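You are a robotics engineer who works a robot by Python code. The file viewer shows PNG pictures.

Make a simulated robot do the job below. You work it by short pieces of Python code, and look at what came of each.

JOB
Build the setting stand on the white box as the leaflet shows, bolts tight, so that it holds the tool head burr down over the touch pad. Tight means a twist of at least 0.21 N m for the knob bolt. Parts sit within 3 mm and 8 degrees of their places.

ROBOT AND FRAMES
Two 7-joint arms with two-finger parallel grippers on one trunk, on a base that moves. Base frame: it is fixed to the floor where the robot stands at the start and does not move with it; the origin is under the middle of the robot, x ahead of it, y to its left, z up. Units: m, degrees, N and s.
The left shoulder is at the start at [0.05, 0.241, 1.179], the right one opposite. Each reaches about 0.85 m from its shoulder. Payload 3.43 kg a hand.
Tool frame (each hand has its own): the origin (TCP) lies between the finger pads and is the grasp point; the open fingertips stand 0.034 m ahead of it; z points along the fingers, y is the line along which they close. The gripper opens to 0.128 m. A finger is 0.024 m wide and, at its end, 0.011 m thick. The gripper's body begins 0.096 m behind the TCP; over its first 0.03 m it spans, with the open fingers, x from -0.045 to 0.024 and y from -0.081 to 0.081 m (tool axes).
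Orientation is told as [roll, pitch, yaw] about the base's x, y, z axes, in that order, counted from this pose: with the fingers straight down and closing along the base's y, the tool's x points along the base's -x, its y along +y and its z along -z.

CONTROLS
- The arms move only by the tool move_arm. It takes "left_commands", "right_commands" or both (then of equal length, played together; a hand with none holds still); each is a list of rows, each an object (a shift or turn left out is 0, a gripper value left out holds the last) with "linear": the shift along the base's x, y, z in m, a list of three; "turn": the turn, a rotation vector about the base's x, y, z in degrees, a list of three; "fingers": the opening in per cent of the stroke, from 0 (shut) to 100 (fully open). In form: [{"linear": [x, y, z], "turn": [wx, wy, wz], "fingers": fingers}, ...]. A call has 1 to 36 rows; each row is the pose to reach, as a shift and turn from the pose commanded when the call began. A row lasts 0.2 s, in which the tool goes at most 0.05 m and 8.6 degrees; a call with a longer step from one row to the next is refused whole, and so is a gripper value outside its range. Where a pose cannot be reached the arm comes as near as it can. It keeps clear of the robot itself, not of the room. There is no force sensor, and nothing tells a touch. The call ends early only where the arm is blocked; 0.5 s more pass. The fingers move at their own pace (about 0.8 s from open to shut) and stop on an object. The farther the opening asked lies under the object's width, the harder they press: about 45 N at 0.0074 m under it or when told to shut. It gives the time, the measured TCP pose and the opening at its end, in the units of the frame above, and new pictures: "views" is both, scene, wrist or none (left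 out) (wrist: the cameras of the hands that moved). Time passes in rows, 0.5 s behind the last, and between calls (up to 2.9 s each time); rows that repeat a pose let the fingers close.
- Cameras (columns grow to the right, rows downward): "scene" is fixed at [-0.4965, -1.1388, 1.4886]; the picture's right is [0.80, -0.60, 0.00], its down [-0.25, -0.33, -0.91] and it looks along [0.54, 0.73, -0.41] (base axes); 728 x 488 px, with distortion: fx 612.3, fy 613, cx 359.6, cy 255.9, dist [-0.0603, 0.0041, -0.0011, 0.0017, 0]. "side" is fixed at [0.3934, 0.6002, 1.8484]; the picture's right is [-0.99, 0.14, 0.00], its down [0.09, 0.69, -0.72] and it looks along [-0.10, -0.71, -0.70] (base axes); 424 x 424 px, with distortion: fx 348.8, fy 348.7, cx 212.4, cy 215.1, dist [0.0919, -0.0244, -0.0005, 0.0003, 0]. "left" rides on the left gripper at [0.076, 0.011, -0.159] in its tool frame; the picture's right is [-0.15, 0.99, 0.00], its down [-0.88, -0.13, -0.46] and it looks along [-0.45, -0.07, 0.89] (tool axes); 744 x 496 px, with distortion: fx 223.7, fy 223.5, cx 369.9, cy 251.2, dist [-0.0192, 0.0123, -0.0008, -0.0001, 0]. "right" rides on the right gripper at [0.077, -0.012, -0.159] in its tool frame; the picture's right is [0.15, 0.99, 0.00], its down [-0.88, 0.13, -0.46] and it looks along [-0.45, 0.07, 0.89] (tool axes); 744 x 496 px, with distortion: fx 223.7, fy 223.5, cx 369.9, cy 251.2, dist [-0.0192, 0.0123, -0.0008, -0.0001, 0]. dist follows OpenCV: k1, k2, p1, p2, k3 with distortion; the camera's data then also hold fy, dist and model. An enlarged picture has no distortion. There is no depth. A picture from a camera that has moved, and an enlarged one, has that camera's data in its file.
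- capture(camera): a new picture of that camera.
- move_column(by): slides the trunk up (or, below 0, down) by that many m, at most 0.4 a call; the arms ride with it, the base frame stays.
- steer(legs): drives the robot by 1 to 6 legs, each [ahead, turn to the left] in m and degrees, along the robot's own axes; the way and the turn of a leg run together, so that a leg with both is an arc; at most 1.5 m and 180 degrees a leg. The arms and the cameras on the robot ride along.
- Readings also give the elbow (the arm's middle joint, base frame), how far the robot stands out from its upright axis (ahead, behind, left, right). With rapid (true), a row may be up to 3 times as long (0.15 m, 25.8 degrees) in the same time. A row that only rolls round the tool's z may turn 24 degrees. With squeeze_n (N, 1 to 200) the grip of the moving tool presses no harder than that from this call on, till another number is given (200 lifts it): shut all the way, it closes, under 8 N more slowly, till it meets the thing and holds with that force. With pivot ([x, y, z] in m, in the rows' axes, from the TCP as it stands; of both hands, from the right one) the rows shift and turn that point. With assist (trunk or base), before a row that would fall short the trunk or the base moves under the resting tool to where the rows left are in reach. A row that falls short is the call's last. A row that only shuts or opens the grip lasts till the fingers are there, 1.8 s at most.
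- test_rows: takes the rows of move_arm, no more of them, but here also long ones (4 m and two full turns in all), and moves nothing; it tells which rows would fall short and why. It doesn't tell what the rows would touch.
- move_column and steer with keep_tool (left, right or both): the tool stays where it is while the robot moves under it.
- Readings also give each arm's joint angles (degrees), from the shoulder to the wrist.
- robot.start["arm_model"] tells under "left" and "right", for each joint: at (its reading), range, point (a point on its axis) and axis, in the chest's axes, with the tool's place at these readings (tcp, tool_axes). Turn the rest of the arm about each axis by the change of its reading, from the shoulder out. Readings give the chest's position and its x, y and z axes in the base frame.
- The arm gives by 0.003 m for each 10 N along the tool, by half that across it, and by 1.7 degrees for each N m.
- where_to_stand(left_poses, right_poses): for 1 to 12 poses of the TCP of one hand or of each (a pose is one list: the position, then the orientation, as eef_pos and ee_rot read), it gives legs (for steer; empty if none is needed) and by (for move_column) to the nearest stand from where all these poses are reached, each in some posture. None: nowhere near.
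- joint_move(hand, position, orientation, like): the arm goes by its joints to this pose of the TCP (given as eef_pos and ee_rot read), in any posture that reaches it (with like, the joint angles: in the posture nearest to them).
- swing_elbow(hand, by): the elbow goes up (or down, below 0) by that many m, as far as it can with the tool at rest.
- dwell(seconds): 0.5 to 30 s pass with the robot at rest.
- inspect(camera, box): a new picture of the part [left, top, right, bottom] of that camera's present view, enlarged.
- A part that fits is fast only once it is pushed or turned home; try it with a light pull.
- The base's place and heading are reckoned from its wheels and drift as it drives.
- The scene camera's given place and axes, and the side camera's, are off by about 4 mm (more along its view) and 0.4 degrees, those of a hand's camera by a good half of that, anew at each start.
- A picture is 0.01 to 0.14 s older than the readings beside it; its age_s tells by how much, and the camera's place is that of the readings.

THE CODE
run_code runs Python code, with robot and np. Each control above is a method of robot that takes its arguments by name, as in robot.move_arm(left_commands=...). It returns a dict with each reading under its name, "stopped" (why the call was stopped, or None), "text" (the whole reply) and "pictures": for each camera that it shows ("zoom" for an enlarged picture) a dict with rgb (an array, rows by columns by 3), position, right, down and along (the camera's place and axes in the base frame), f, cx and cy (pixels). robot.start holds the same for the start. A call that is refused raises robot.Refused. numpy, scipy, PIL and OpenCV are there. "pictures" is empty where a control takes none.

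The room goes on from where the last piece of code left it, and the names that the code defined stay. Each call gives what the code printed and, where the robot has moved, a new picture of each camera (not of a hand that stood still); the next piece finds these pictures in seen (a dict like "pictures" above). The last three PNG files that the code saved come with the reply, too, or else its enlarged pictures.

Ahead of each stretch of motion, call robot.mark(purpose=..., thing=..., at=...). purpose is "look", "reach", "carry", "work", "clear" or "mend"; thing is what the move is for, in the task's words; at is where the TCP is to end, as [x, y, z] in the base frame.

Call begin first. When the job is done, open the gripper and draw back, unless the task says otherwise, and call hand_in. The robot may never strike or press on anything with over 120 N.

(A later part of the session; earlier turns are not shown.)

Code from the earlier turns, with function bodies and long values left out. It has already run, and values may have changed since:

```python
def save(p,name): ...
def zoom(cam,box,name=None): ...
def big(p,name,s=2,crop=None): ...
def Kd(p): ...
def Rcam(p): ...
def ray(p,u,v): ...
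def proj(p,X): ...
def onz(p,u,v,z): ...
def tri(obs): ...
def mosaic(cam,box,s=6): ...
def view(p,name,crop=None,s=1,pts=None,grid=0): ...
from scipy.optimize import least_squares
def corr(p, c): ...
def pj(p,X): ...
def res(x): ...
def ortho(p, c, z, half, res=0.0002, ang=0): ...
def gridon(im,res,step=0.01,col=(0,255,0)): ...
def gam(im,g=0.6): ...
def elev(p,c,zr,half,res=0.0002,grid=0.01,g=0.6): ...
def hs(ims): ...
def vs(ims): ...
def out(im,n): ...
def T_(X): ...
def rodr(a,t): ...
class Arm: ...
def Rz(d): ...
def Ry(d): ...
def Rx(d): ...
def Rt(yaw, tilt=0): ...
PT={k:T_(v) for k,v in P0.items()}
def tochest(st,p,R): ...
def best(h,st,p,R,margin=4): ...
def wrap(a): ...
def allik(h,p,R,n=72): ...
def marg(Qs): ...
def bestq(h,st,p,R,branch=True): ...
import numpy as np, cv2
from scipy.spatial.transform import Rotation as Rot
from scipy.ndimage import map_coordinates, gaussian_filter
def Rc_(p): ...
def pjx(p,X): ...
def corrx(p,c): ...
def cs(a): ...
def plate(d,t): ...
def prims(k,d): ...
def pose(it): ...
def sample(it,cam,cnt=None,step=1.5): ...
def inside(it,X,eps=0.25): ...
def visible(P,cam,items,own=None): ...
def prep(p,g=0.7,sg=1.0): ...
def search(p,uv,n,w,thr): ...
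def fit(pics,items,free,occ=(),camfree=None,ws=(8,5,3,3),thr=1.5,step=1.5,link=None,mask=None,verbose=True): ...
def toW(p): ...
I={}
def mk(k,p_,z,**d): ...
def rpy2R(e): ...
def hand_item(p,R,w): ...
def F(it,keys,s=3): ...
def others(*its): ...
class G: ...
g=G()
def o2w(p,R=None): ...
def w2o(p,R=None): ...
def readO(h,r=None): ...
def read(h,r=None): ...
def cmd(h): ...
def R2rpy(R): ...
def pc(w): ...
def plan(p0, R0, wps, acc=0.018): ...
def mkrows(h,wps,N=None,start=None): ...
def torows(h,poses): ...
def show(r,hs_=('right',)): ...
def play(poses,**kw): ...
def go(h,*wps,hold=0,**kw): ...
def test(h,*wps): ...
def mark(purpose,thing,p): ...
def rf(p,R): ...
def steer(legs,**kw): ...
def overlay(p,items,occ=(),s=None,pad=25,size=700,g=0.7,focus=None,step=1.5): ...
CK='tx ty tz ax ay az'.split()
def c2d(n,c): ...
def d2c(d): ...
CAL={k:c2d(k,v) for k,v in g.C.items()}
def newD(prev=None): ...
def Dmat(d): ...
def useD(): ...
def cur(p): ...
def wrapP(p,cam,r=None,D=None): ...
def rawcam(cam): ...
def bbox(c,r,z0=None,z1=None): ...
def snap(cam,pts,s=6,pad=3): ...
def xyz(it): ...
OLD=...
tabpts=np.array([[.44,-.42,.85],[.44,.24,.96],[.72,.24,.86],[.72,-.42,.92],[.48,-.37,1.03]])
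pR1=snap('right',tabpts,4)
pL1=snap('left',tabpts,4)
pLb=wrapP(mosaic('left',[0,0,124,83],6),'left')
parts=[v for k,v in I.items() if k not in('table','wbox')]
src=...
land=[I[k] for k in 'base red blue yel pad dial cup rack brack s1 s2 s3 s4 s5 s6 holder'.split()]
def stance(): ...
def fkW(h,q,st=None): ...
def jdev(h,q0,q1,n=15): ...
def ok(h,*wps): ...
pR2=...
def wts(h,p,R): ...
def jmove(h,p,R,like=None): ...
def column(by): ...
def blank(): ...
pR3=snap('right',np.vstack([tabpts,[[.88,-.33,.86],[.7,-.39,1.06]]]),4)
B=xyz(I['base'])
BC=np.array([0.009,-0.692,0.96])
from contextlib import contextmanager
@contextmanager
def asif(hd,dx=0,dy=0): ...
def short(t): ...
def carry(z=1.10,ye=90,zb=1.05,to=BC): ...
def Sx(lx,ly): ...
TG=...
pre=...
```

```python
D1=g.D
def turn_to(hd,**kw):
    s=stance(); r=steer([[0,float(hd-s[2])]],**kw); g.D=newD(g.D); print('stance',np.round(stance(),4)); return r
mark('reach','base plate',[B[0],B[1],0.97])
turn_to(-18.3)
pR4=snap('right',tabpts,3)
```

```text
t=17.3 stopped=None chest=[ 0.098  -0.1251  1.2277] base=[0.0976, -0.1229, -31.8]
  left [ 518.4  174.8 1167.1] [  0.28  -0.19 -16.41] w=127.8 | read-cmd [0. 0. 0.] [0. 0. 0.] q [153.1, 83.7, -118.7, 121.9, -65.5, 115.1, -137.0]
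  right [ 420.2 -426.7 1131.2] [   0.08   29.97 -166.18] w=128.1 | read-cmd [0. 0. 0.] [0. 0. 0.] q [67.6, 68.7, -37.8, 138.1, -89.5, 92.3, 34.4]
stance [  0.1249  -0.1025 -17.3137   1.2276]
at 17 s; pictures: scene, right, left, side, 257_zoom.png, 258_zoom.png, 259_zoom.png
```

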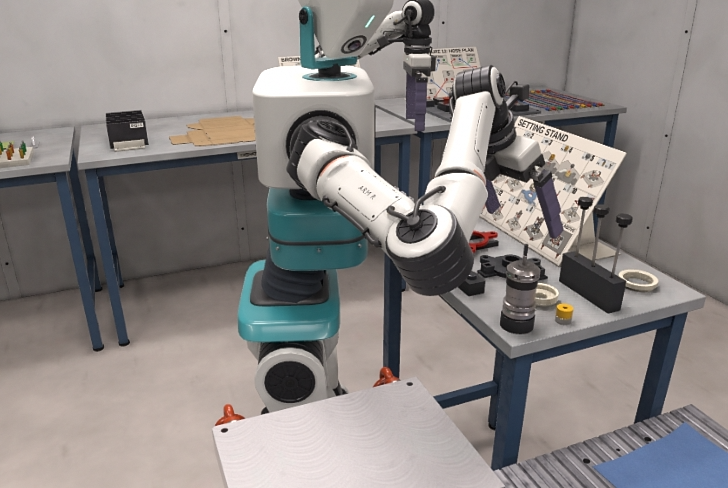

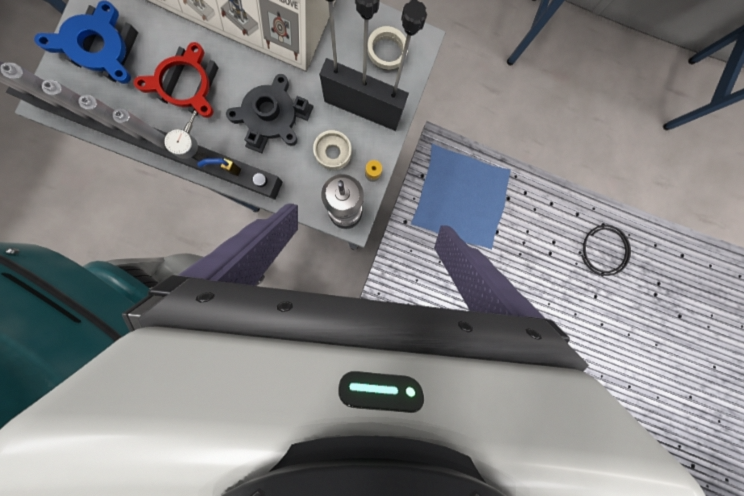

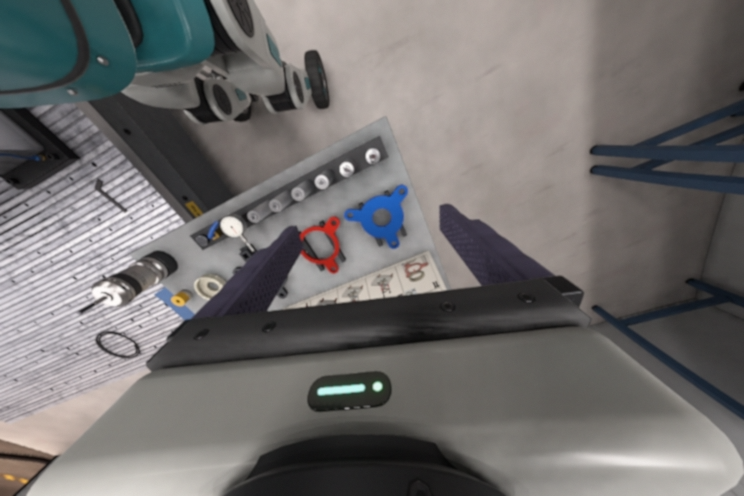

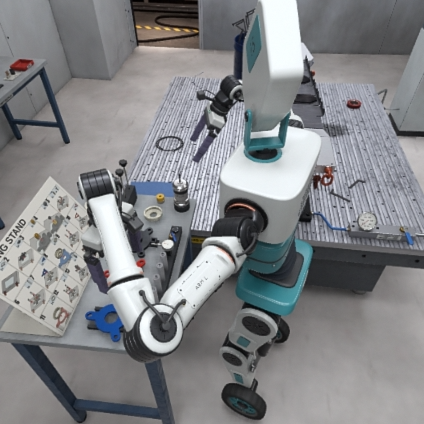

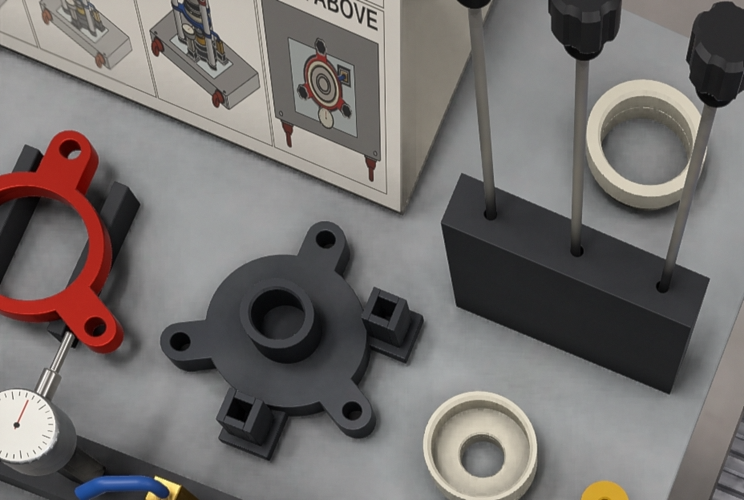

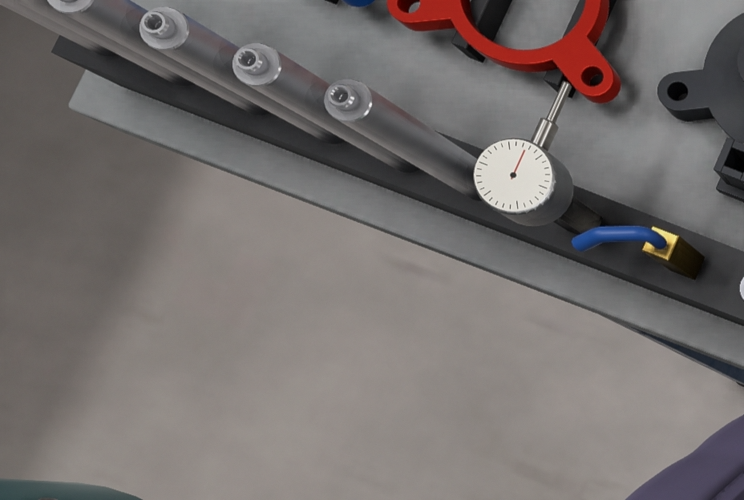

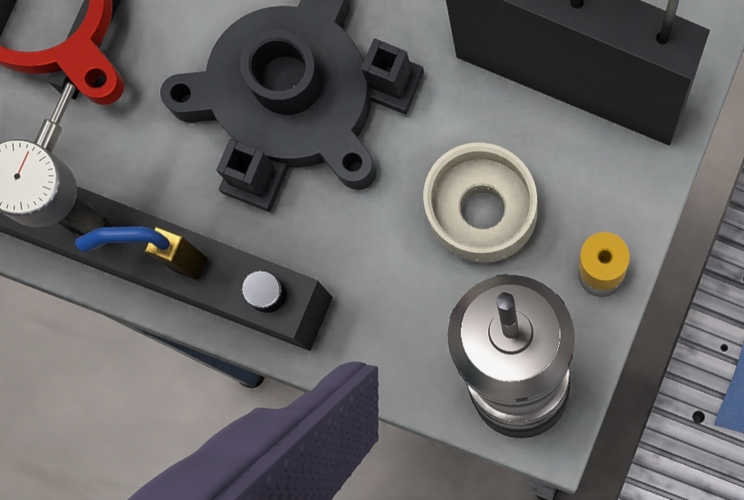

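```python
D2=g.D
occ=[I['tool'],I['table']]
fit([pR4],land,F(D2,'x y',5)+F(D2,'yaw',.5),occ,ws=(10,6,4,3,2),step=3)
# joint calibration of the right camera's mount
allp=[pR1,pR2,pR3,pR4,OLD[2]]
ns=[.0003]*3+[.0012]*3
ps,adj=fit(allp,land,F(CAL['right'],'tx ty tz',2)+F(CAL['right'],'ax ay az',.25)+F(D1,'x y z',2)+F(D1,'yaw',.2)+F(D2,'x y z',2)+F(D2,'yaw',.2),occ,camfree={i:ns for i in range(5)},ws=(5,3,2,2),step=3)
useD()
out(hs([overlay(pR3,parts,size=750,step=3),overlay(pR4,parts,size=750,step=3)]),'a.png')
```

```text
fit n=1196 med=0.96 inl=0.59 D.x=-1.12(0.11) D.y=-9.80(0.28) D.yaw=-0.12(0.03)
fit n=6921 med=0.43 inl=0.80 right.tx=-0.28(0.30) right.ty=0.35(0.36) right.tz=-0.79(0.34) right.ax=-0.08(0.04) right.ay=0.03(0.04) right.az=0.14(0.05) D.x=-0.55(0.48) D.y=-5.86(0.47) D.z=-1.34(0.44) D.yaw=-0.22(0.07) D.x=0.40(0.71) D.y=-10.84(0.71) D.z=-0.42(0.64) D.yaw=-0.03(0.09)
  cam 0 [0.02 0.19 0.08] [-0.071 -0.064 -0.023]
  cam 1 [-0.15 -0.02 -0.06] [ 0.022 -0.043 -0.043]
  cam 2 [0.01 0.06 0.08] [-0.038  0.008  0.037]
  cam 3 [ 0.03 -0.02  0.01] [ 0.005  0.015 -0.007]
  cam 4 [ 0.09 -0.2  -0.12] [0.078 0.075 0.034]
at 17 s; pictures: a.png
```

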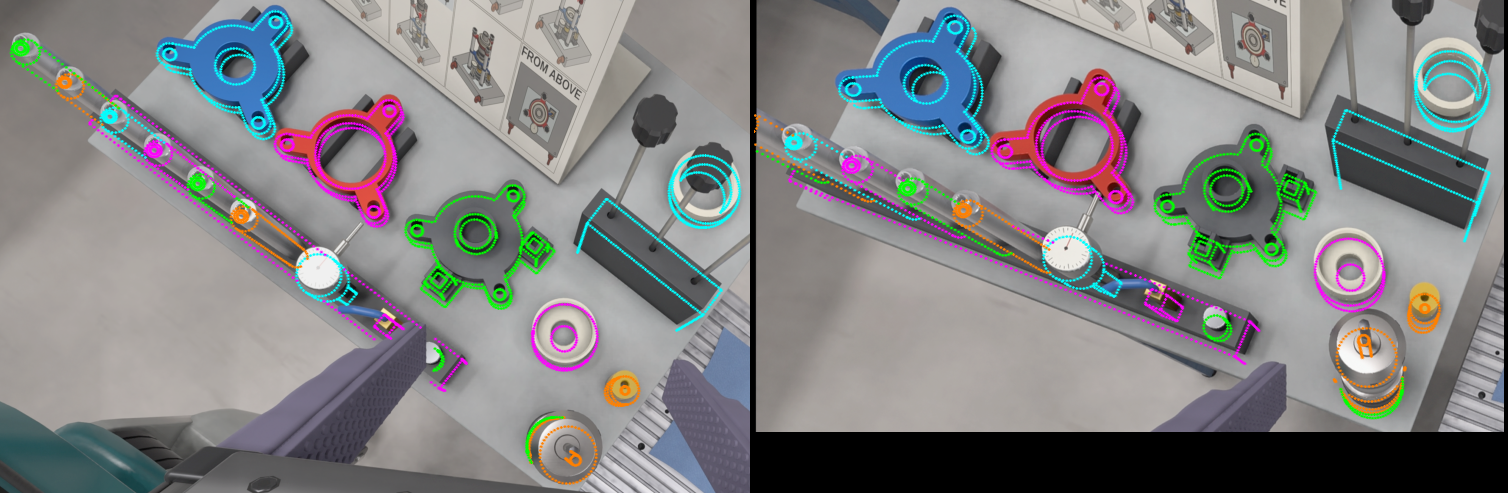

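```python
def pyr(p,k):
    q={a:b for a,b in p.items() if a!='_g'}; q['rgb']=cv2.resize(np.asarray(p['rgb']).astype(np.uint8),None,fx=1/k,fy=1/k,interpolation=cv2.INTER_AREA); q['f']=p['f']/k; q['cx']=(p['cx']+.5)/k-.5; q['cy']=(p['cy']+.5)/k-.5; return q
def score(p,items,occ,shifts,step=3):
    # coarse search of a world shift of the items (mm) by edge strength
    q=cur(p); G=prep(p); Ps=[];Ts=[]
    for it in items:
        P,T,_=sample(it,q['position'],None,step); v=visible(P,q['position'],list(items)+list(occ)+list(q.get('occ',())),it); Ps.append(P[v]);Ts.append(T[v])
    P=np.vstack(Ps);T=np.vstack(Ts); uv=pjx(q,P); t2=pjx(q,P+T*1e-4)-uv; t2/=np.linalg.norm(t2,axis=1)[:,None]+1e-12; n=np.c_[-t2[:,1],t2[:,0]]; sc_=[]
    for s in shifts:
        u=pjx(q,P+np.array(s)/1000); a=u+1.5*n;b=u-1.5*n
        d=np.sqrt(sum((map_coordinates(g_,[a[:,1],a[:,0]],order=1,mode='nearest')-map_coordinates(g_,[b[:,1],b[:,0]],order=1,mode='nearest'))**2 for g_ in G))
        sc_.append(np.mean(np.sqrt(np.minimum(d,60))))
    return np.array(sc_)
def coarse(p,items,occ=(),rng=14,st=1.0,k=2):
    sh=[(x,y,0) for x in np.arange(-rng,rng+.1,st) for y in np.arange(-rng,rng+.1,st)]; s=score(pyr(p,k) if k>1 else p,items,occ,sh); i=s.argmax(); return np.array(sh[i]),round(s[i]/np.median(s),2)
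for nm,p in dict(R1=pR1,R2=pR2,R3=pR3,R4=pR4).items():
    sh,sc_=coarse(p,land,occ); print(nm,'coarse',sh,sc_)
    q=dict(p); q['D']=newD(p['D']); q['D']['x']-=sh[0]; q['D']['y']-=sh[1]
    fit([q],land,F(q['D'],'x y z',10)+F(q['D'],'yaw rx ry',1),occ,ws=(6,4,3,2,2),step=3)
    a,b=cur(q),cur(p); print('   cam shift',(a['position']-b['position'])*1000)
blank()
```

```text
R1 coarse [-1.  1.  0.] 1.48
fit n=2323 med=0.31 inl=0.94 D.x=0.46(0.09) D.y=-6.35(0.17) D.z=-1.67(0.38) D.yaw=-0.23(0.02) D.rx=-0.13(0.03) D.ry=-0.12(0.05)
   cam shift [0.6442 0.2444 0.3331]
R2 coarse [0. 4. 0.] 1.48
fit n=1019 med=0.28 inl=0.91 D.x=-1.49(0.13) D.y=-11.47(0.43) D.z=2.38(1.61) D.yaw=-0.12(0.04) D.rx=0.15(0.11) D.ry=0.27(0.16)
   cam shift [ 2.088  -6.5684  1.1079]
R3 coarse [5. 5. 0.] 1.81
fit n=2662 med=0.41 inl=0.90 D.x=-5.60(0.04) D.y=-10.54(0.11) D.z=-1.00(0.25) D.yaw=-0.18(0.01) D.rx=0.01(0.02) D.ry=0.03(0.03)
   cam shift [-4.0794 -4.8188 -0.5782]
R4 coarse [8. 6. 0.] 1.49
fit n=2600 med=0.37 inl=0.93 D.x=-7.48(0.06) D.y=-10.50(0.16) D.z=-1.79(0.28) D.yaw=-0.59(0.02) D.rx=-0.02(0.02) D.ry=-0.01(0.03)
   cam shift [-10.4425  -2.5824  -1.8622]
at 17 s; pictures: none, as the robot has not moved
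```

```python
pL4=snap('left',tabpts,4)
sh,sc_=coarse(pL4,land,occ); print(sh,sc_)
q=dict(pL4); q['D']=newD(pL4['D']); q['D']['x']-=sh[0]; q['D']['y']-=sh[1]
fit([q],land,F(q['D'],'x y z',10)+F(q['D'],'yaw rx ry',1),occ,ws=(6,4,3,2,2),step=3)
q1=dict(pL1); q1['D']=newD(D1)
fit([q1],land,F(q1['D'],'x y z',10)+F(q1['D'],'yaw rx ry',1),occ,ws=(6,4,3,2,2),step=3)
p,R=read('right'); pS=snap('scene',bbox(p,0.09),6)
def fingerpts(p,R,w):
    o=[]
    for s in(1,-1):
        for x in(-.012,.012):
            for z in np.linspace(-0.06,0.034,20): o.append([x,s*w/2,z])
        for x in np.linspace(-.012,.012,8):
            for y in (0,0.011): o.append([x,s*(w/2+y),.034])
    return np.array(o)@R.T+p
im=view({'rgb':gam(pS['rgb'])},'a.png',None,1.2,pjx(cur(pS),fingerpts(p,R,0.128)))
```

```text
[0. 0. 0.] 1.62
fit n=2168 med=0.42 inl=0.89 D.x=-0.98(0.05) D.y=-7.01(0.11) D.z=-2.55(0.40) D.yaw=-0.58(0.01) D.rx=0.05(0.03) D.ry=-0.18(0.05)
fit n=2376 med=0.35 inl=0.94 D.x=-1.29(0.06) D.y=-6.56(0.17) D.z=-0.33(0.43) D.yaw=-0.28(0.02) D.rx=-0.07(0.03) D.ry=-0.11(0.05)
at 17 s; pictures: a.png
```

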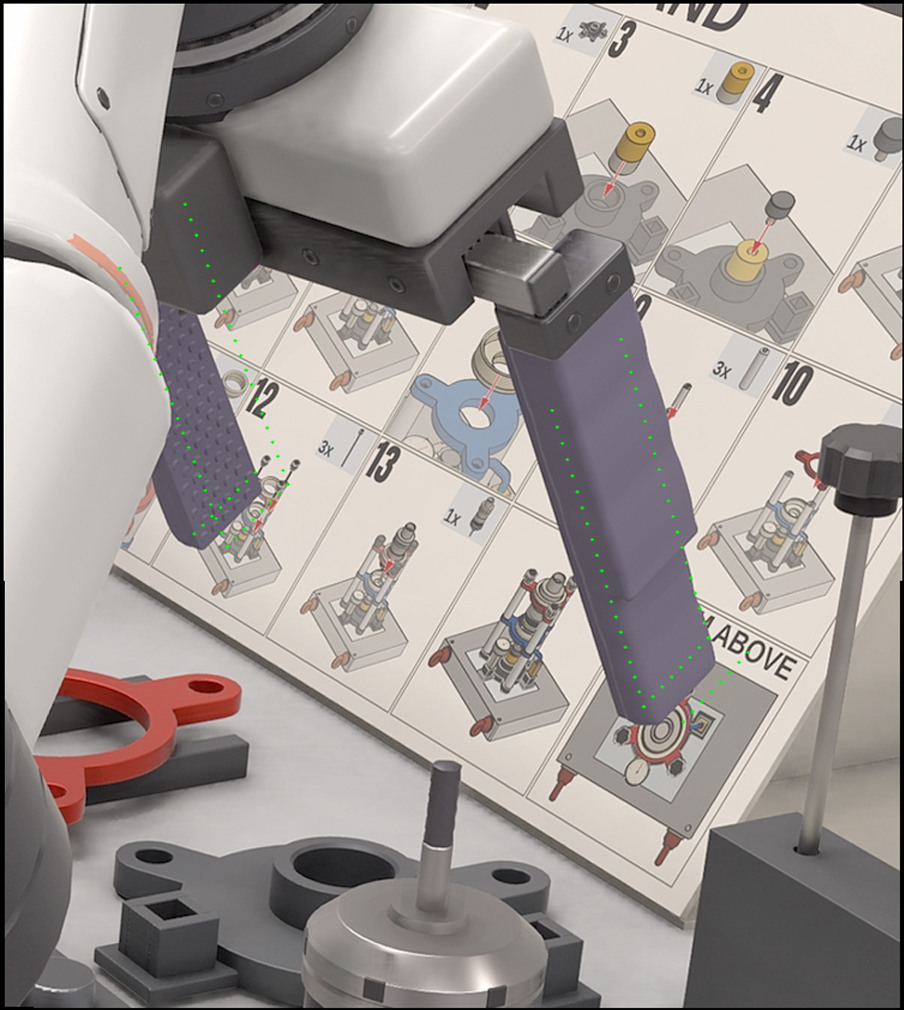

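```python
CALSET=[]
def selfpose(p,items,occ,rng=14,verbose=False):
    sh,sc_=coarse(p,items,occ,rng=rng)
    q=dict(p); q['D']=newD(p['D']); q['D']['x']-=sh[0]; q['D']['y']-=sh[1]
    fit([q],items,F(q['D'],'x y z',10)+F(q['D'],'yaw rx ry',1),occ,ws=(6,4,3,2,2),step=3,verbose=verbose)
    c=cur(q); Ps=[]
    for it in items:
        P,T,_=sample(it,c['position'],None,6); uv=pjx(c,P); H,W=c['rgb'].shape[:2]
        v=visible(P,c['position'],list(items)+list(occ)+list(c.get('occ',())),it)&(uv[:,0]>0)&(uv[:,0]<W)&(uv[:,1]>0)&(uv[:,1]<H); Ps.append(P[v])
    P=np.vstack(Ps); P=P[np.linspace(0,len(P)-1,40).astype(int)]
    return ({k:v for k,v in p.items() if k not in('rgb','_g','tcp')},P,pjx(c,P))
D0h=newD(); OLD[2]['D']=D0h; OLD[3]['D']=D0h
for p in (OLD[2],pR1,pR2,pR3,pR4,OLD[3],pL1,pL4): CALSET.append(selfpose(p,land,occ))
def calib(sp=0.35,sr=0.07):
    Ds=[]
    for p,_,_ in CALSET:
        if all(p['D'] is not d for d in Ds): Ds.append(p['D'])
    n=len(CALSET)
    def setx(x):
        for j,h in enumerate(('right','left')): CAL[h].update(zip(CK,x[6*j:6*j+6]))
        for j,d in enumerate(Ds): d.update(x=x[15+3*j],y=x[16+3*j],yaw=x[17+3*j],z=x[12],rx=x[13],ry=x[14])
        return x[15+3*len(Ds):].reshape(n,6)
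    def res(x):
        N=setx(x); r=[x[:12]/np.array([2.3,2.3,2.3,.25,.25,.25]*2),x[12:15]/[3,.2,.2],(N/([sp]*3+[sr]*3)).ravel()]
        for (p,P,uv),e in zip(CALSET,N):
            c=cur(p); c=corrx(c,np.r_[e[:3]/1000,np.radians(e[3:])]); r.append(((pjx(c,P)-uv)/(1.0*p['f']/1000)).ravel())
        return np.concatenate(r)
    x0=np.r_[[CAL[h][k] for h in('right','left') for k in CK],Ds[-1]['z'],Ds[-1]['rx'],Ds[-1]['ry'],[d[k] for d in Ds for k in('x','y','yaw')],np.zeros(6*n)]
    s=least_squares(res,x0); N=setx(s.x); sd_=np.sqrt(np.diag(np.linalg.inv(s.jac.T@s.jac)))
    print('R',s.x[:6].round(2),sd_[:6].round(2));print('L',s.x[6:12].round(2),'z rx ry',s.x[12:15].round(2),sd_[12:15].round(2)); print('D',s.x[15:15+3*len(Ds)].reshape(-1,3).round(2).tolist()); print(N.round(2)); useD()
calib()
out(hs([overlay(pR3,parts,size=650,step=3),overlay(pR4,parts,size=650,step=3)]),'a.png')
```

```text
R [ 1.27  3.68  0.13 -0.08 -0.    0.04] [0.36 0.48 1.12 0.04 0.05 0.1 ]
L [ 1.16  1.    0.41 -0.27  0.2   0.02] z rx ry [-0.9  -0.03 -0.02] [1.14 0.04 0.05]
D [[-2.94, -1.38, -0.1], [-2.94, -7.14, -0.29], [-4.11, -7.28, -0.71]]
[[ 0.01 -0.15 -0.05  0.05  0.05  0.04]
 [-0.02  0.04  0.14 -0.05 -0.04 -0.  ]
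 [ 0.21  0.08  0.07  0.01  0.04 -0.01]
 [-0.2   0.   -0.21 -0.01 -0.05 -0.01]
 [ 0.03  0.11  0.05 -0.01  0.01 -0.01]
 [ 0.04  0.16  0.02 -0.03 -0.   -0.06]
 [-0.11 -0.   -0.37  0.   -0.07  0.04]
 [ 0.1  -0.14  0.37  0.01  0.08  0.02]]
at 17 s; pictures: a.png
```

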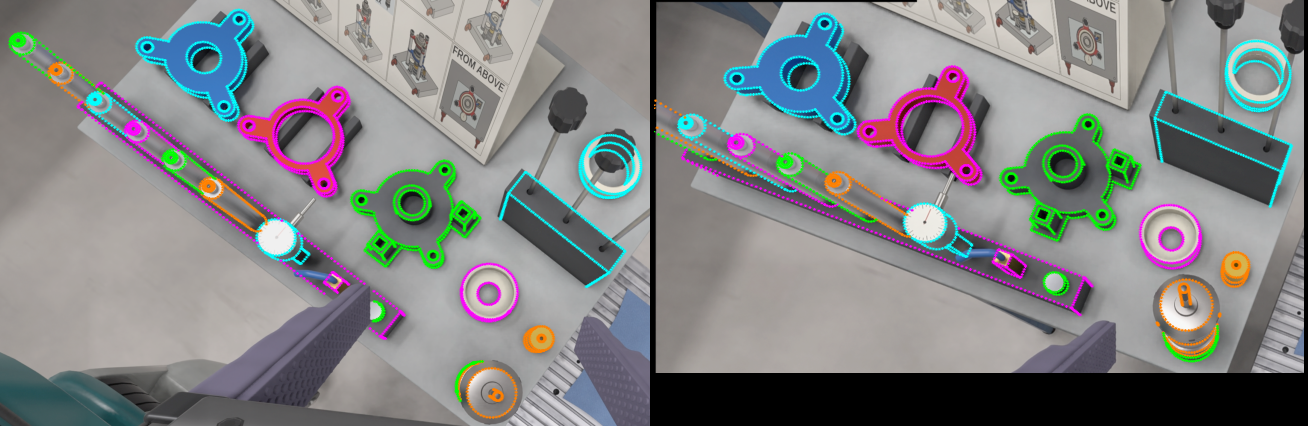

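```python
p,R=read('right')
tips=lambda s:np.array([[x,s*y,z] for x in(-.014,.014) for y in(.062,.078) for z in(0.0,.036)])@R.T+p
fa=snap('right',tips(1)); fb=snap('right',tips(-1))
def pview(pic,pts,focus,size=500,pad=20,gm=0.5):
    c=cur(pic); uv=pjx(c,focus); a=uv.min(0)-pad;b=uv.max(0)+pad; s=size/max(b-a)
    return view({'rgb':gam(np.asarray(pic['rgb']),gm)},'z.png',(a[0],a[1],b[0],b[1]),s,pjx(c,pts) if pts is not None else None)
fp=fingerpts(p,R,0.128)
out(vs([hs([pview(fb,fp,tips(-1),600),pview(fa,fp,tips(1),600)]),hs([pview(pS,fp,tips(-1),450),pview(pS,fp,tips(1),450)])]),'a.png')
```

```text
at 17 s; pictures: z.png, a.png
```

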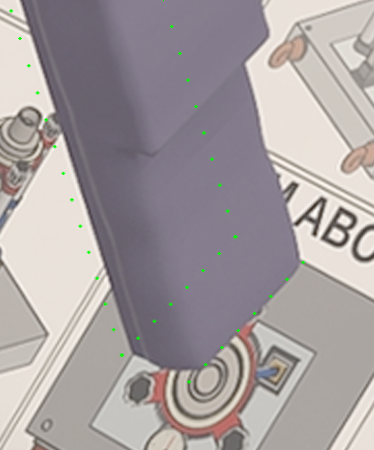

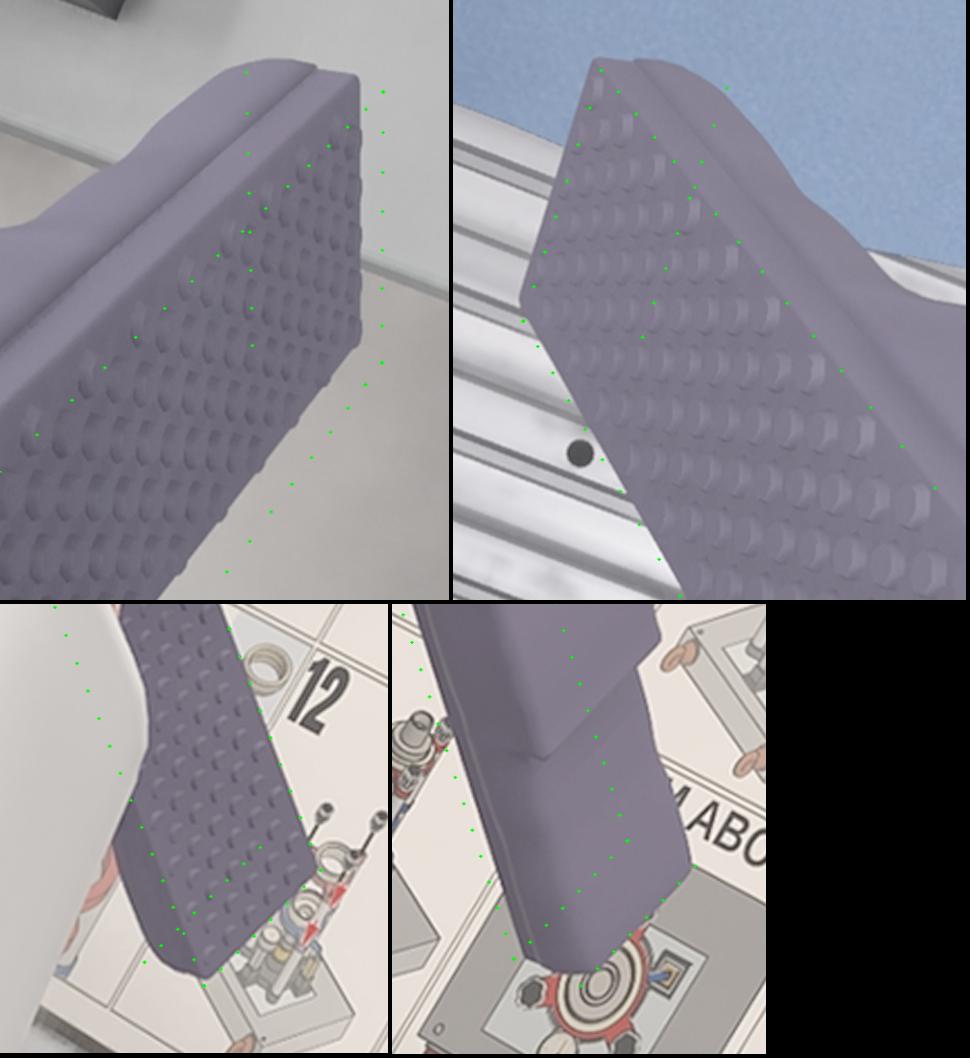

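```python
I['base'].update(z=849.5,t=14.3,bh=29.7,sh=26.3,ph=7.2,R=52,L=68,lw=13,lh=6.25,bo=22.5,bi=16.4,dx=-66,nx=32,ny=-58,pw=17.4,sw=11.3,si=6.4)
B=xyz(I['base'])
mark('reach','base plate',[B[0],B[1],0.9005])
w=[dict(p=[B[0]-0.02,B[1]-0.03,1.09],R=Rt(180),r=0.08,f=pc(0.062)),dict(p=[B[0],B[1],1.0],r=0.04),dict(p=[B[0],B[1],0.935],v=0.03)]
o,t,n=ok('right',*w); print(t)
if o:
    go('right',*w,hold=1)
    pB=snap('right',bbox(B+[0,0,.015],0.085,0.85,0.88),4)
    CALSET.append(selfpose(pB,[I['base'],I['rack'],I['pad'],I['noz']],others(I['base'],I['rack'],I['pad'],I['noz']),rng=4,verbose=True))
    out(overlay(pB,[I['base']],size=800),'a.png')
```

```text
every row is in reach
t=20.2 stopped=None chest=[ 0.0965 -0.1253  1.226 ] base=[0.0976, -0.1229, -31.9]
  right [ 618.5 -155.4  932. ] [ -0.07  -0.18 179.84] w=61.9 | read-cmd [ 0.67  1.89 -2.97] [ 0.07  0.18 -0.16] q [82.9, -10.7, -90.5, 54.9, -96.0, 86.7, 48.1]
fit n=382 med=0.55 inl=0.80 D.x=-4.63(0.15) D.y=-8.06(0.63) D.z=-2.03(1.42) D.yaw=-0.53(0.08) D.rx=0.03(0.29) D.ry=-0.24(0.17)
at 20 s; pictures: scene, right, side, a.png
```

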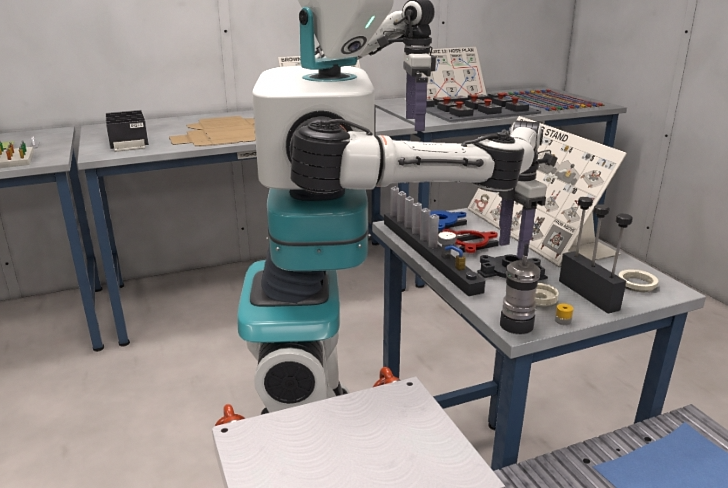

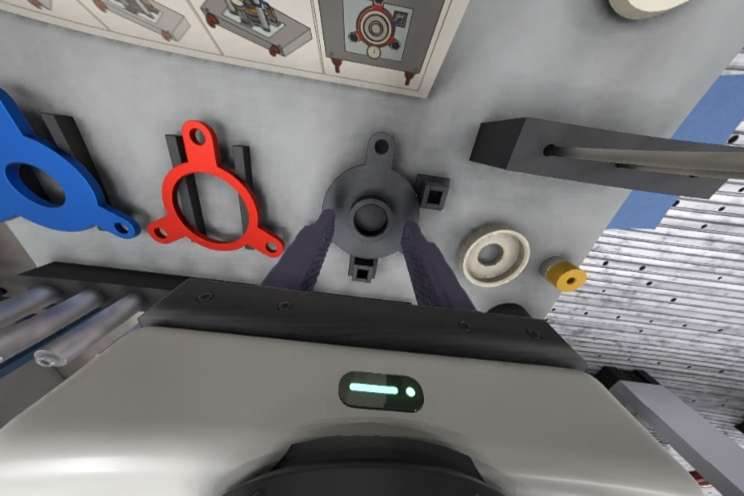

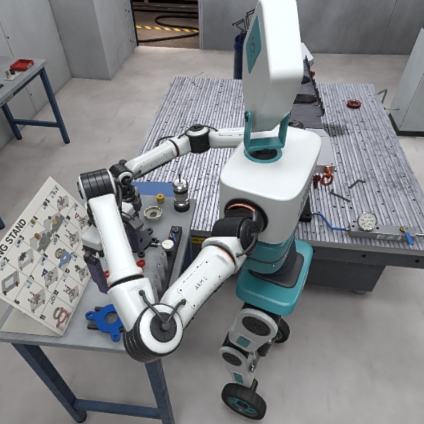

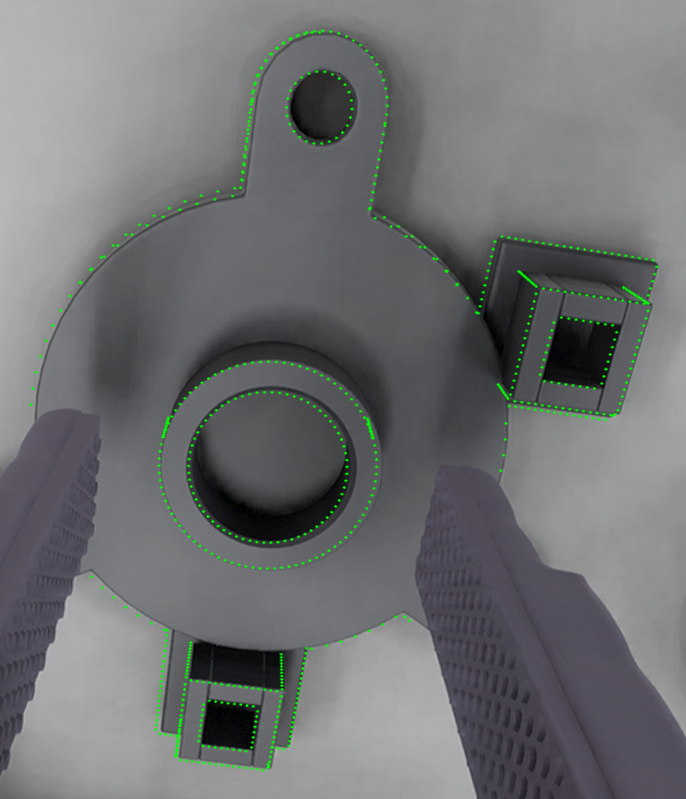

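```python
pl=wrapP(mosaic('right',[320,0,444,83],6),'right')
c=cur(pl)
lBL,lBR,lTR=PT['lBL'],PT['lBR'],PT['lTR']
ex=(lBR-lBL)/np.linalg.norm(lBR-lBL); ey=lTR-lBR; ey-=ex*(ey@ex); ey/=np.linalg.norm(ey)
res_=0.0001; n=1000
J,I_=np.meshgrid(np.arange(n),np.arange(n))
X=lBR+((J-n)*res_)[...,None]*ex+((n-I_)*res_)[...,None]*ey
uv=pjx(c,X.reshape(-1,3)).reshape(n,n,2).astype(np.float32)
PL=cv2.remap(pl['rgb'],uv[...,0],uv[...,1],cv2.INTER_CUBIC); out(PL,'a.png')
```

```text
at 20 s; pictures: a.png
```

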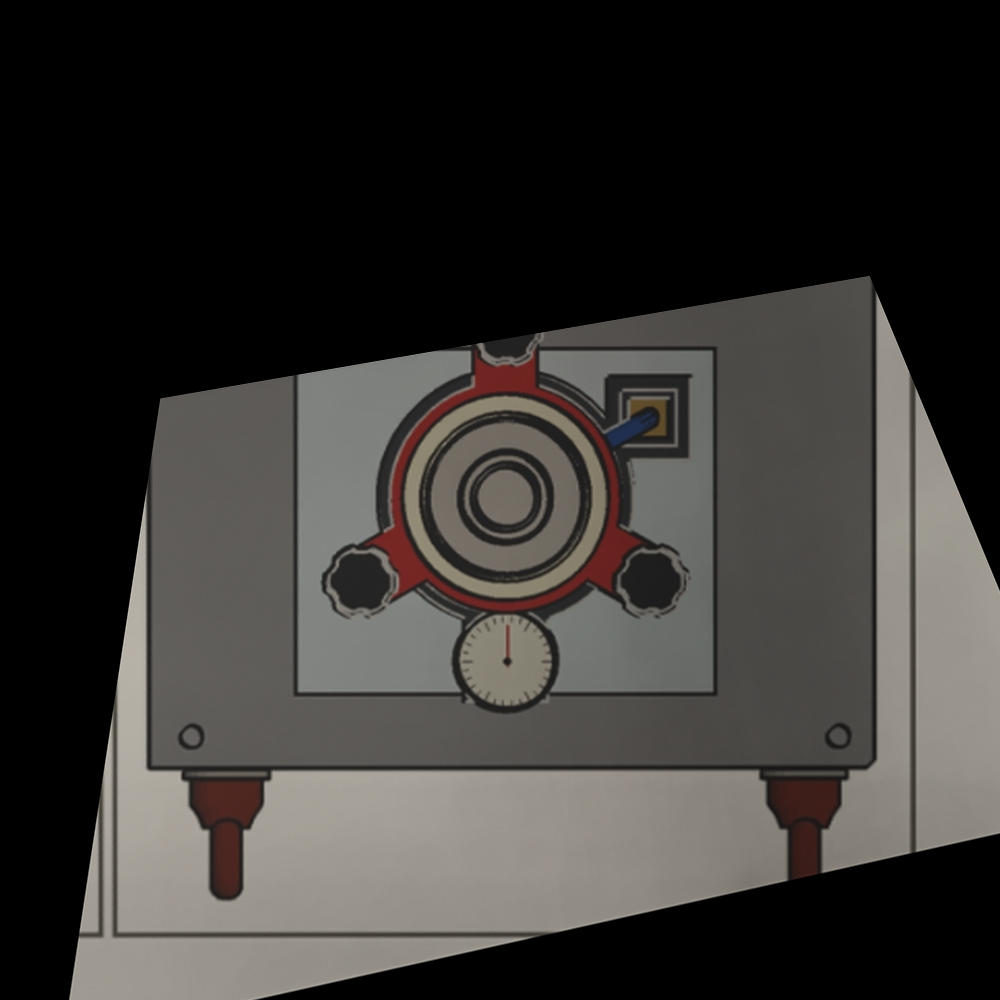

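```python
calib()
def sync(h): g.cmd[h]=readO(h)
def grip(h,f=0,n=2,**kw):
    p,R=cmd(h); return play({h:[(p,R,f)]*n},**kw)
fit([pB],[I['base']],F(I['base'],'x y z',1)+F(I['base'],'yaw',.5)+F(I['base'],'bi lh si lw R bo',.5),ws=(4,3,2))
sync('right')
B=xyz(I['base'])
mark('reach','base plate',[B[0],B[1],0.9005])
ps=mkrows('right',[dict(p=[B[0],B[1],0.918],R=Rt(180),v=0.012,r=0.008),dict(p=[B[0],B[1],0.9005],v=0.01)])
ps+=[(ps[-1][0],ps[-1][1],None),(ps[-1][0],ps[-1][1],0)]
play({'right':ps})
pB2=snap('right',bbox(B+[0,0,.015],0.085,0.85,0.88),4)
hb=dict(I['base']); fit([pB2],[hb],F(hb,'x y z',2)+F(hb,'yaw',1),ws=(6,4,3,2))
out(overlay(pB2,[hb],size=700),'a.png')
```

```text
R [ 1.21  3.86  0.36 -0.07 -0.    0.03] [0.34 0.45 0.84 0.04 0.04 0.09]
L [ 1.13  1.14  0.89 -0.25  0.18  0.03] z rx ry [-0.62 -0.01 -0.04] [0.88 0.04 0.04]
D [[-3.14, -1.27, -0.09], [-2.91, -6.93, -0.29], [-4.14, -7.24, -0.65]]
[[-0.02 -0.18 -0.    0.06  0.03  0.04]
 [-0.04 -0.02  0.15 -0.03 -0.06 -0.  ]
 [ 0.26 -0.01  0.18  0.    0.03 -0.01]
 [-0.13 -0.05 -0.14 -0.03 -0.04  0.  ]
 [ 0.16  0.14  0.07 -0.04  0.03  0.05]
 [ 0.06  0.16  0.01 -0.03  0.01 -0.07]
 [-0.12 -0.06 -0.46  0.01 -0.06  0.02]
 [ 0.08 -0.08  0.47 -0.    0.07  0.05]
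 [-0.21  0.2  -0.24  0.02  0.01 -0.08]]
fit n=665 med=0.36 inl=0.85 base.x=617.99(0.08) base.y=-157.41(0.04) base.z=849.53(0.18) base.yaw=-0.02(0.05) base.bi=16.39(0.07) base.lh=6.34(0.13) base.si=6.45(0.08) base.lw=12.59(0.08) base.R=51.83(0.09) base.bo=22.61(0.08)
t=22.5 stopped=None chest=[ 0.0964 -0.1251  1.226 ] base=[0.0976, -0.1229, -31.9]
  right [ 616.7 -157.7  901.7] [  -0.19    0.24 -179.7 ] w=45.7 | read-cmd [-1.31 -0.29  1.23] [ 0.19 -0.24  0.3 ] q [79.9, -10.4, -92.5, 54.6, -97.8, 83.6, 47.6]
fit n=595 med=0.44 inl=0.79 base.x=617.07(0.05) base.y=-156.58(0.04) base.z=849.82(0.12) base.yaw=-0.04(0.05)
at 23 s; pictures: scene, right, side, a.png
```

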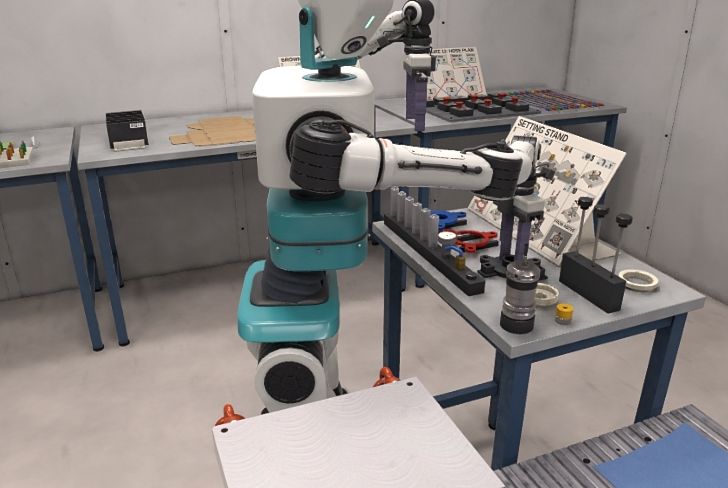

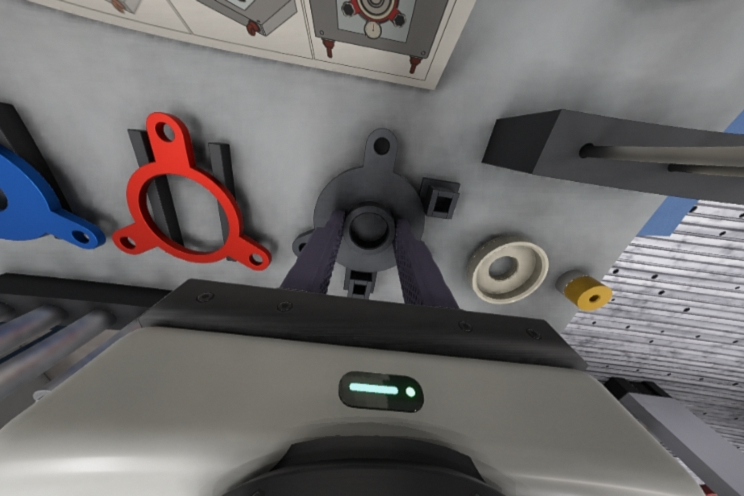

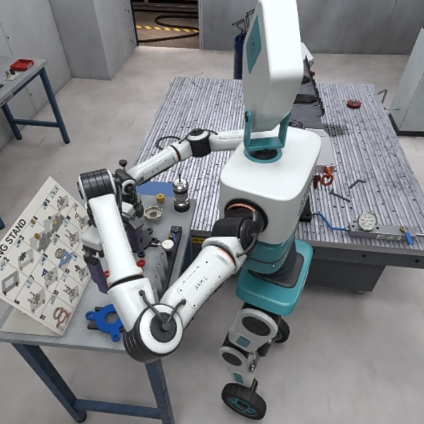

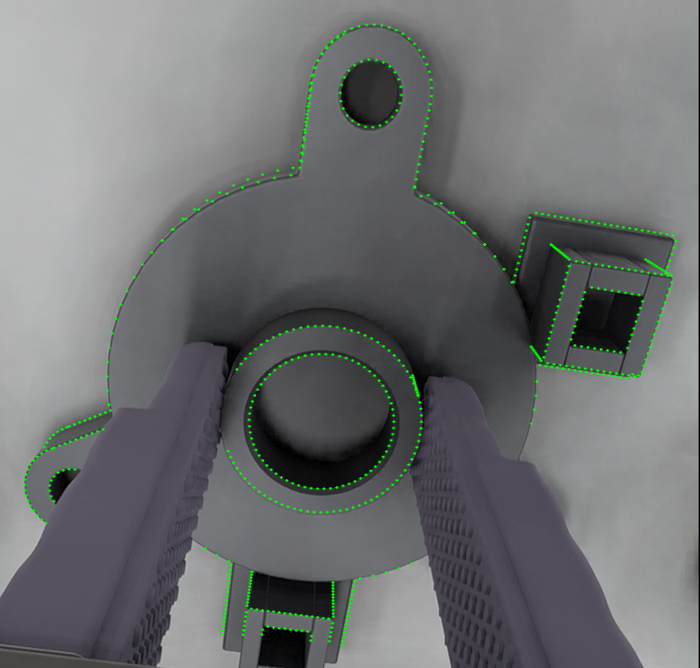

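```python
def inhand(it,h='right',r=None):
    p,R=read(h,r); t,Rp=pose(it); return R.T@(t-p),R.T@Rp
def tcp_for(H,t,Rp): R=Rp@H[1].T; return np.array(t)-R@H[0],R
def held(it,H,h='right'):
    p,R=read(h); t=p+R@H[0]; Rp=R@H[1]; z=Rp[:,2]; ax=np.cross([0,0,1.],z); s=np.linalg.norm(ax); rv=ax/max(s,1e-12)*np.arctan2(s,z[2]); Y=Rot.from_rotvec(rv).as_matrix().T@Rp
    d=dict(it); d.update(x=t[0]*1000,y=t[1]*1000,z=t[2]*1000,rx=np.degrees(rv[0]),ry=np.degrees(rv[1]),yaw=np.degrees(np.arctan2(Y[1,0],Y[0,0]))); return d
H=inhand(hb); print(H[0]*1000,R2rpy(H[1].T))
pT,RTc=tcp_for(H,BC+[0,0,0.018],Rz(-90))
p0,R0_=cmd('right')
mark('carry','base plate',pT-[0,0,0.018])
w=[dict(p=p0+[0,0,0.03],v=0.015,r=0.02),dict(p=[p0[0]-0.01,p0[1],1.115],r=0.05),dict(p=[0.40,-0.50,1.115],R=Rt(135),r=0.15),dict(p=[pT[0],pT[1],1.085],R=RTc,r=0.04),dict(p=pT,v=0.02)]
o,t,n=ok('right',*w); print(t,n)
if o:
    go('right',*w,hold=1)
    hb=held(I['base'],H)
    bx=np.array([[-.15,-.575,.96],[.16,-.575,.96],[.16,-.815,.96],[-.15,-.815,.96]])
    pw=snap('right',bx,2.5); psn=snap('scene',bbox(xyz(hb),0.09,0.96,1.02),6)
    out(vs([overlay(pw,[I['wbox'],hb],size=900,step=3),overlay(psn,[hb],size=800)]),'a.png')
```

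```text
[ 0.1808 -0.9468 51.911 ] [  -0.1872    0.2401 -179.6586]
every row is in reach 27
t=28.9 stopped=None chest=[ 0.0982 -0.1248  1.227 ] base=[0.0976, -0.1229, -31.9]
  right [   6.5 -693.9 1031.3] [-0.14  0.21 90.6 ] w=45.7 | read-cmd [-1.35 -2.31  1.41] [0.03 0.05 0.26] q [86.9, 143.3, -81.6, 115.7, -85.1, 94.5, 44.6]
at 29 s; pictures: scene, right, side, a.png
```

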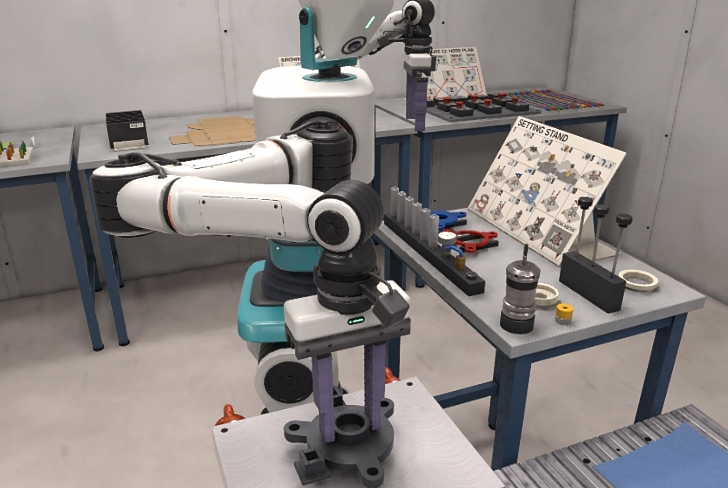

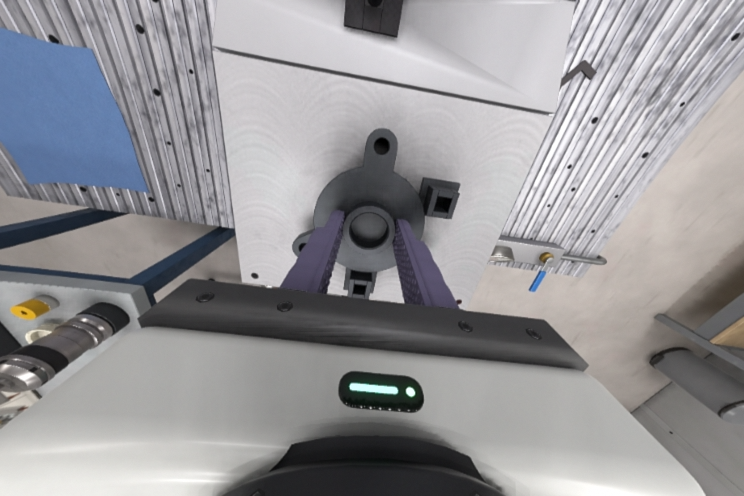

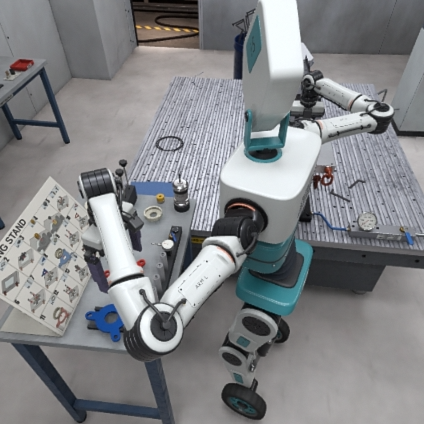

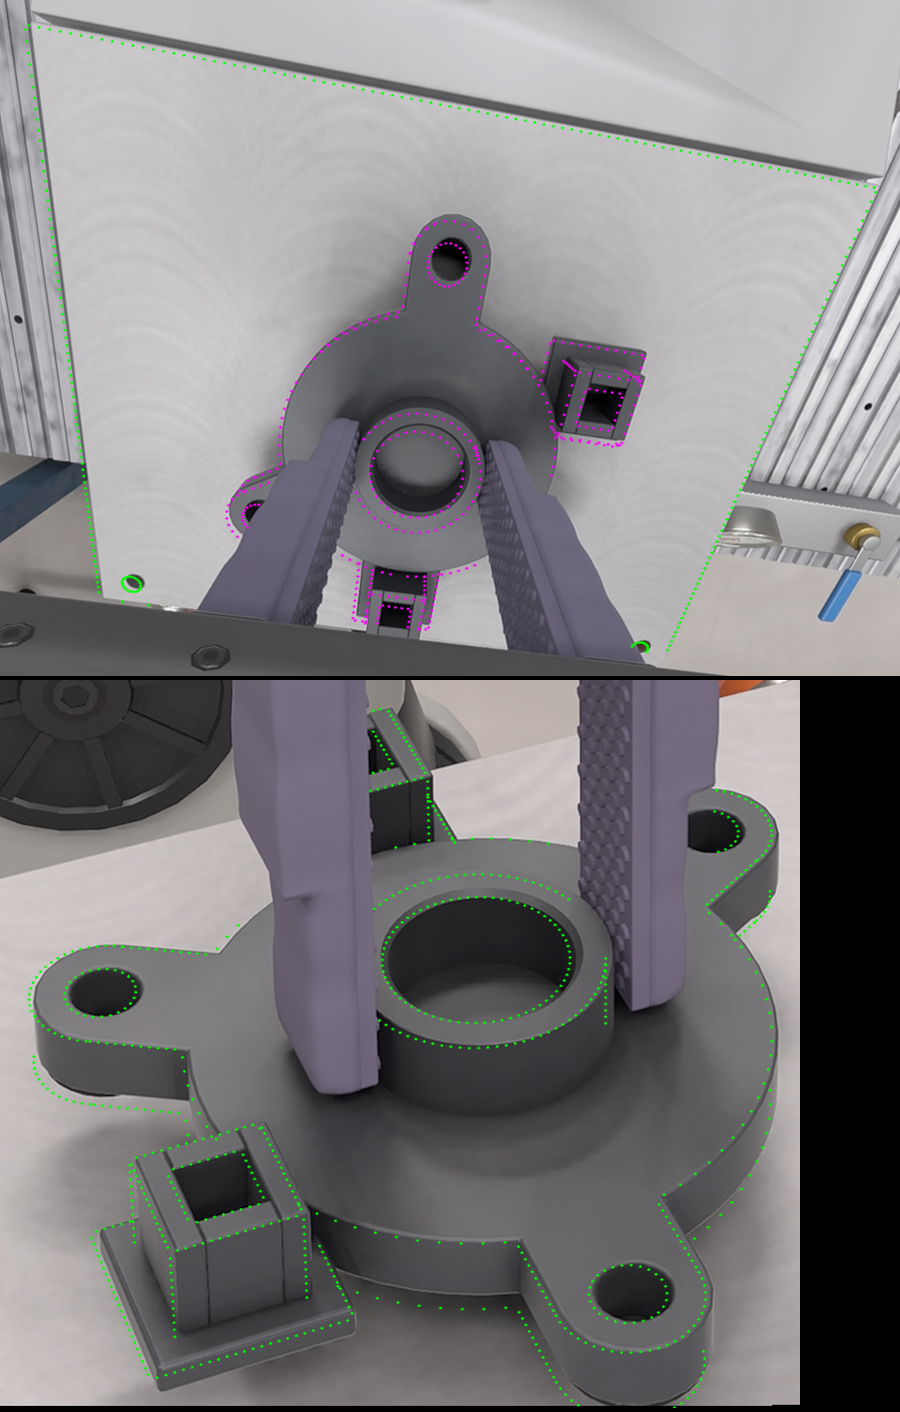

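```python
src=src.replace("""    o=[('t',0,0,d['R'],d['ri'],0,t,'Oo Ii')]""","""    zb=d.get('zb',0); o=[('t',0,0,d['R'],d['ri'],zb,t,'Oo Ii')]""")
src=src.replace("d['lw'],d['lh'],0,t,'Oo I'))","d['lw'],d['lh'],zb,t,'Oo I'))").replace("d['lw'],0,t,a,0,'X'","d['lw'],zb,t,a,0,'X'")
src=src.replace("('b',x,y,d['pw'],d['pw'],0,d['ph'],0,0,'T')","('b',x,y,d['pw'],d['pw'],d['zb'],d['ph'],0,0,'T')")
src=src.replace("k=(zz<own['t']+.01)&((np.abs(zz)<.01)|","k=(zz<own['t']+.01)&((np.abs(zz-own.get('zb',0))<.01)|").replace("(own['t']/2-zz)","((own['t']+own.get('zb',0))/2-zz)")
src=src.replace("[('t',0,0,d['bo'],d['bi'],d['t'],d['bh'],'Oo Is')]","[('t',0,0,d['bo'],d['bi'],d['t'],d['bh'],'Oos'),('t',0,0,d['bi']+.1,d['bi'],d['t'],d['bh']-d['bc'],'I')]")
src=src.replace("""                if (i,j) in vis and""","""                if 'only' in p and not any(it is o for o in p['only']): continue
                if (i,j) in vis and""").replace("visible(P[v],p['position'],list(items)+","visible(P[v],p['position'],list(p.get('only',items))+")
open('vis.py','w').write(src); exec(src)
I['base'].update(zb=2.4,bc=1.2,bi=16.5); hb.update(zb=2.4,bc=1.2,bi=16.5)
def only(p,its): q=dict(p); q['only']=its; return q
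pw2=snap('right',bbox(xyz(hb),0.085,0.975,1.01),4)
wb=I['wbox']; NS=[.0003]*3+[.001]*3
fit([pw2],[hb],F(hb,'x y z',2)+F(hb,'rx ry yaw',1),ws=(8,5,3,2))
print(inhand(hb)[0]*1000,R2rpy(inhand(hb)[1].T))
lnd=[I[k] for k in 'red blue yel pad dial cup ring rack brack s1 s2 s3 s4 s5 s6 holder'.split()]
pics=[only(pw,[wb,hb]),only(pw2,[hb]),only(psn,[hb]),only(OLD[4],[wb]),only(pLb,[wb]),only(OLD[0],lnd)]
ps,_=fit(pics,[wb,hb]+lnd,F(wb,'x y z hx hy x1 x2 yh',2)+F(wb,'yaw r',.3)+F(hb,'x y z',2)+F(hb,'rx ry yaw',1)+F(hb,'zb bc bi t',.5)+F(CAL['scene'],'tx ty tz',3)+F(CAL['scene'],'ax ay az',.2),camfree={4:NS},ws=(7,5,3,2,2),step=3)
out(vs([overlay(pw,[wb,hb],size=800,step=3),overlay(psn,[hb],size=800)]),'a.png')
```

```text
fit n=660 med=0.51 inl=0.81 base.x=7.08(0.06) base.y=-696.47(0.06) base.z=979.49(0.14) base.rx=-0.69(0.14) base.ry=-0.84(0.18) base.yaw=-89.78(0.05)
[ 2.3635 -0.3928 51.8387] [   0.6949   -0.4862 -179.6264]
fit n=3909 med=0.50 inl=0.84 wbox.x=4.79(0.07) wbox.y=-697.42(0.12) wbox.z=959.42(0.19) wbox.hx=146.60(0.10) wbox.hy=113.37(0.14) wbox.x1=-131.97(0.17) wbox.x2=129.99(0.19) wbox.yh=101.02(0.18) wbox.yaw=-0.02(0.03) wbox.r=4.33(0.08) base.x=6.82(0.04) base.y=-696.40(0.05) base.z=979.17(0.12) base.rx=-0.21(0.06) base.ry=-0.14(0.07) base.yaw=-89.82(0.04) base.zb=2.74(0.15) base.bc=0.50(0.14) base.bi=16.42(0.06) base.t=14.27(0.10) scene.tx=-1.30(0.15) scene.ty=2.50(0.19) scene.tz=1.29(0.24) scene.ax=-0.43(0.01) scene.ay=-0.07(0.01) scene.az=0.17(0.01)
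  cam 4 [ 0.01 -0.02 -0.  ] [0.005 0.001 0.008]
at 29 s; pictures: a.png
```

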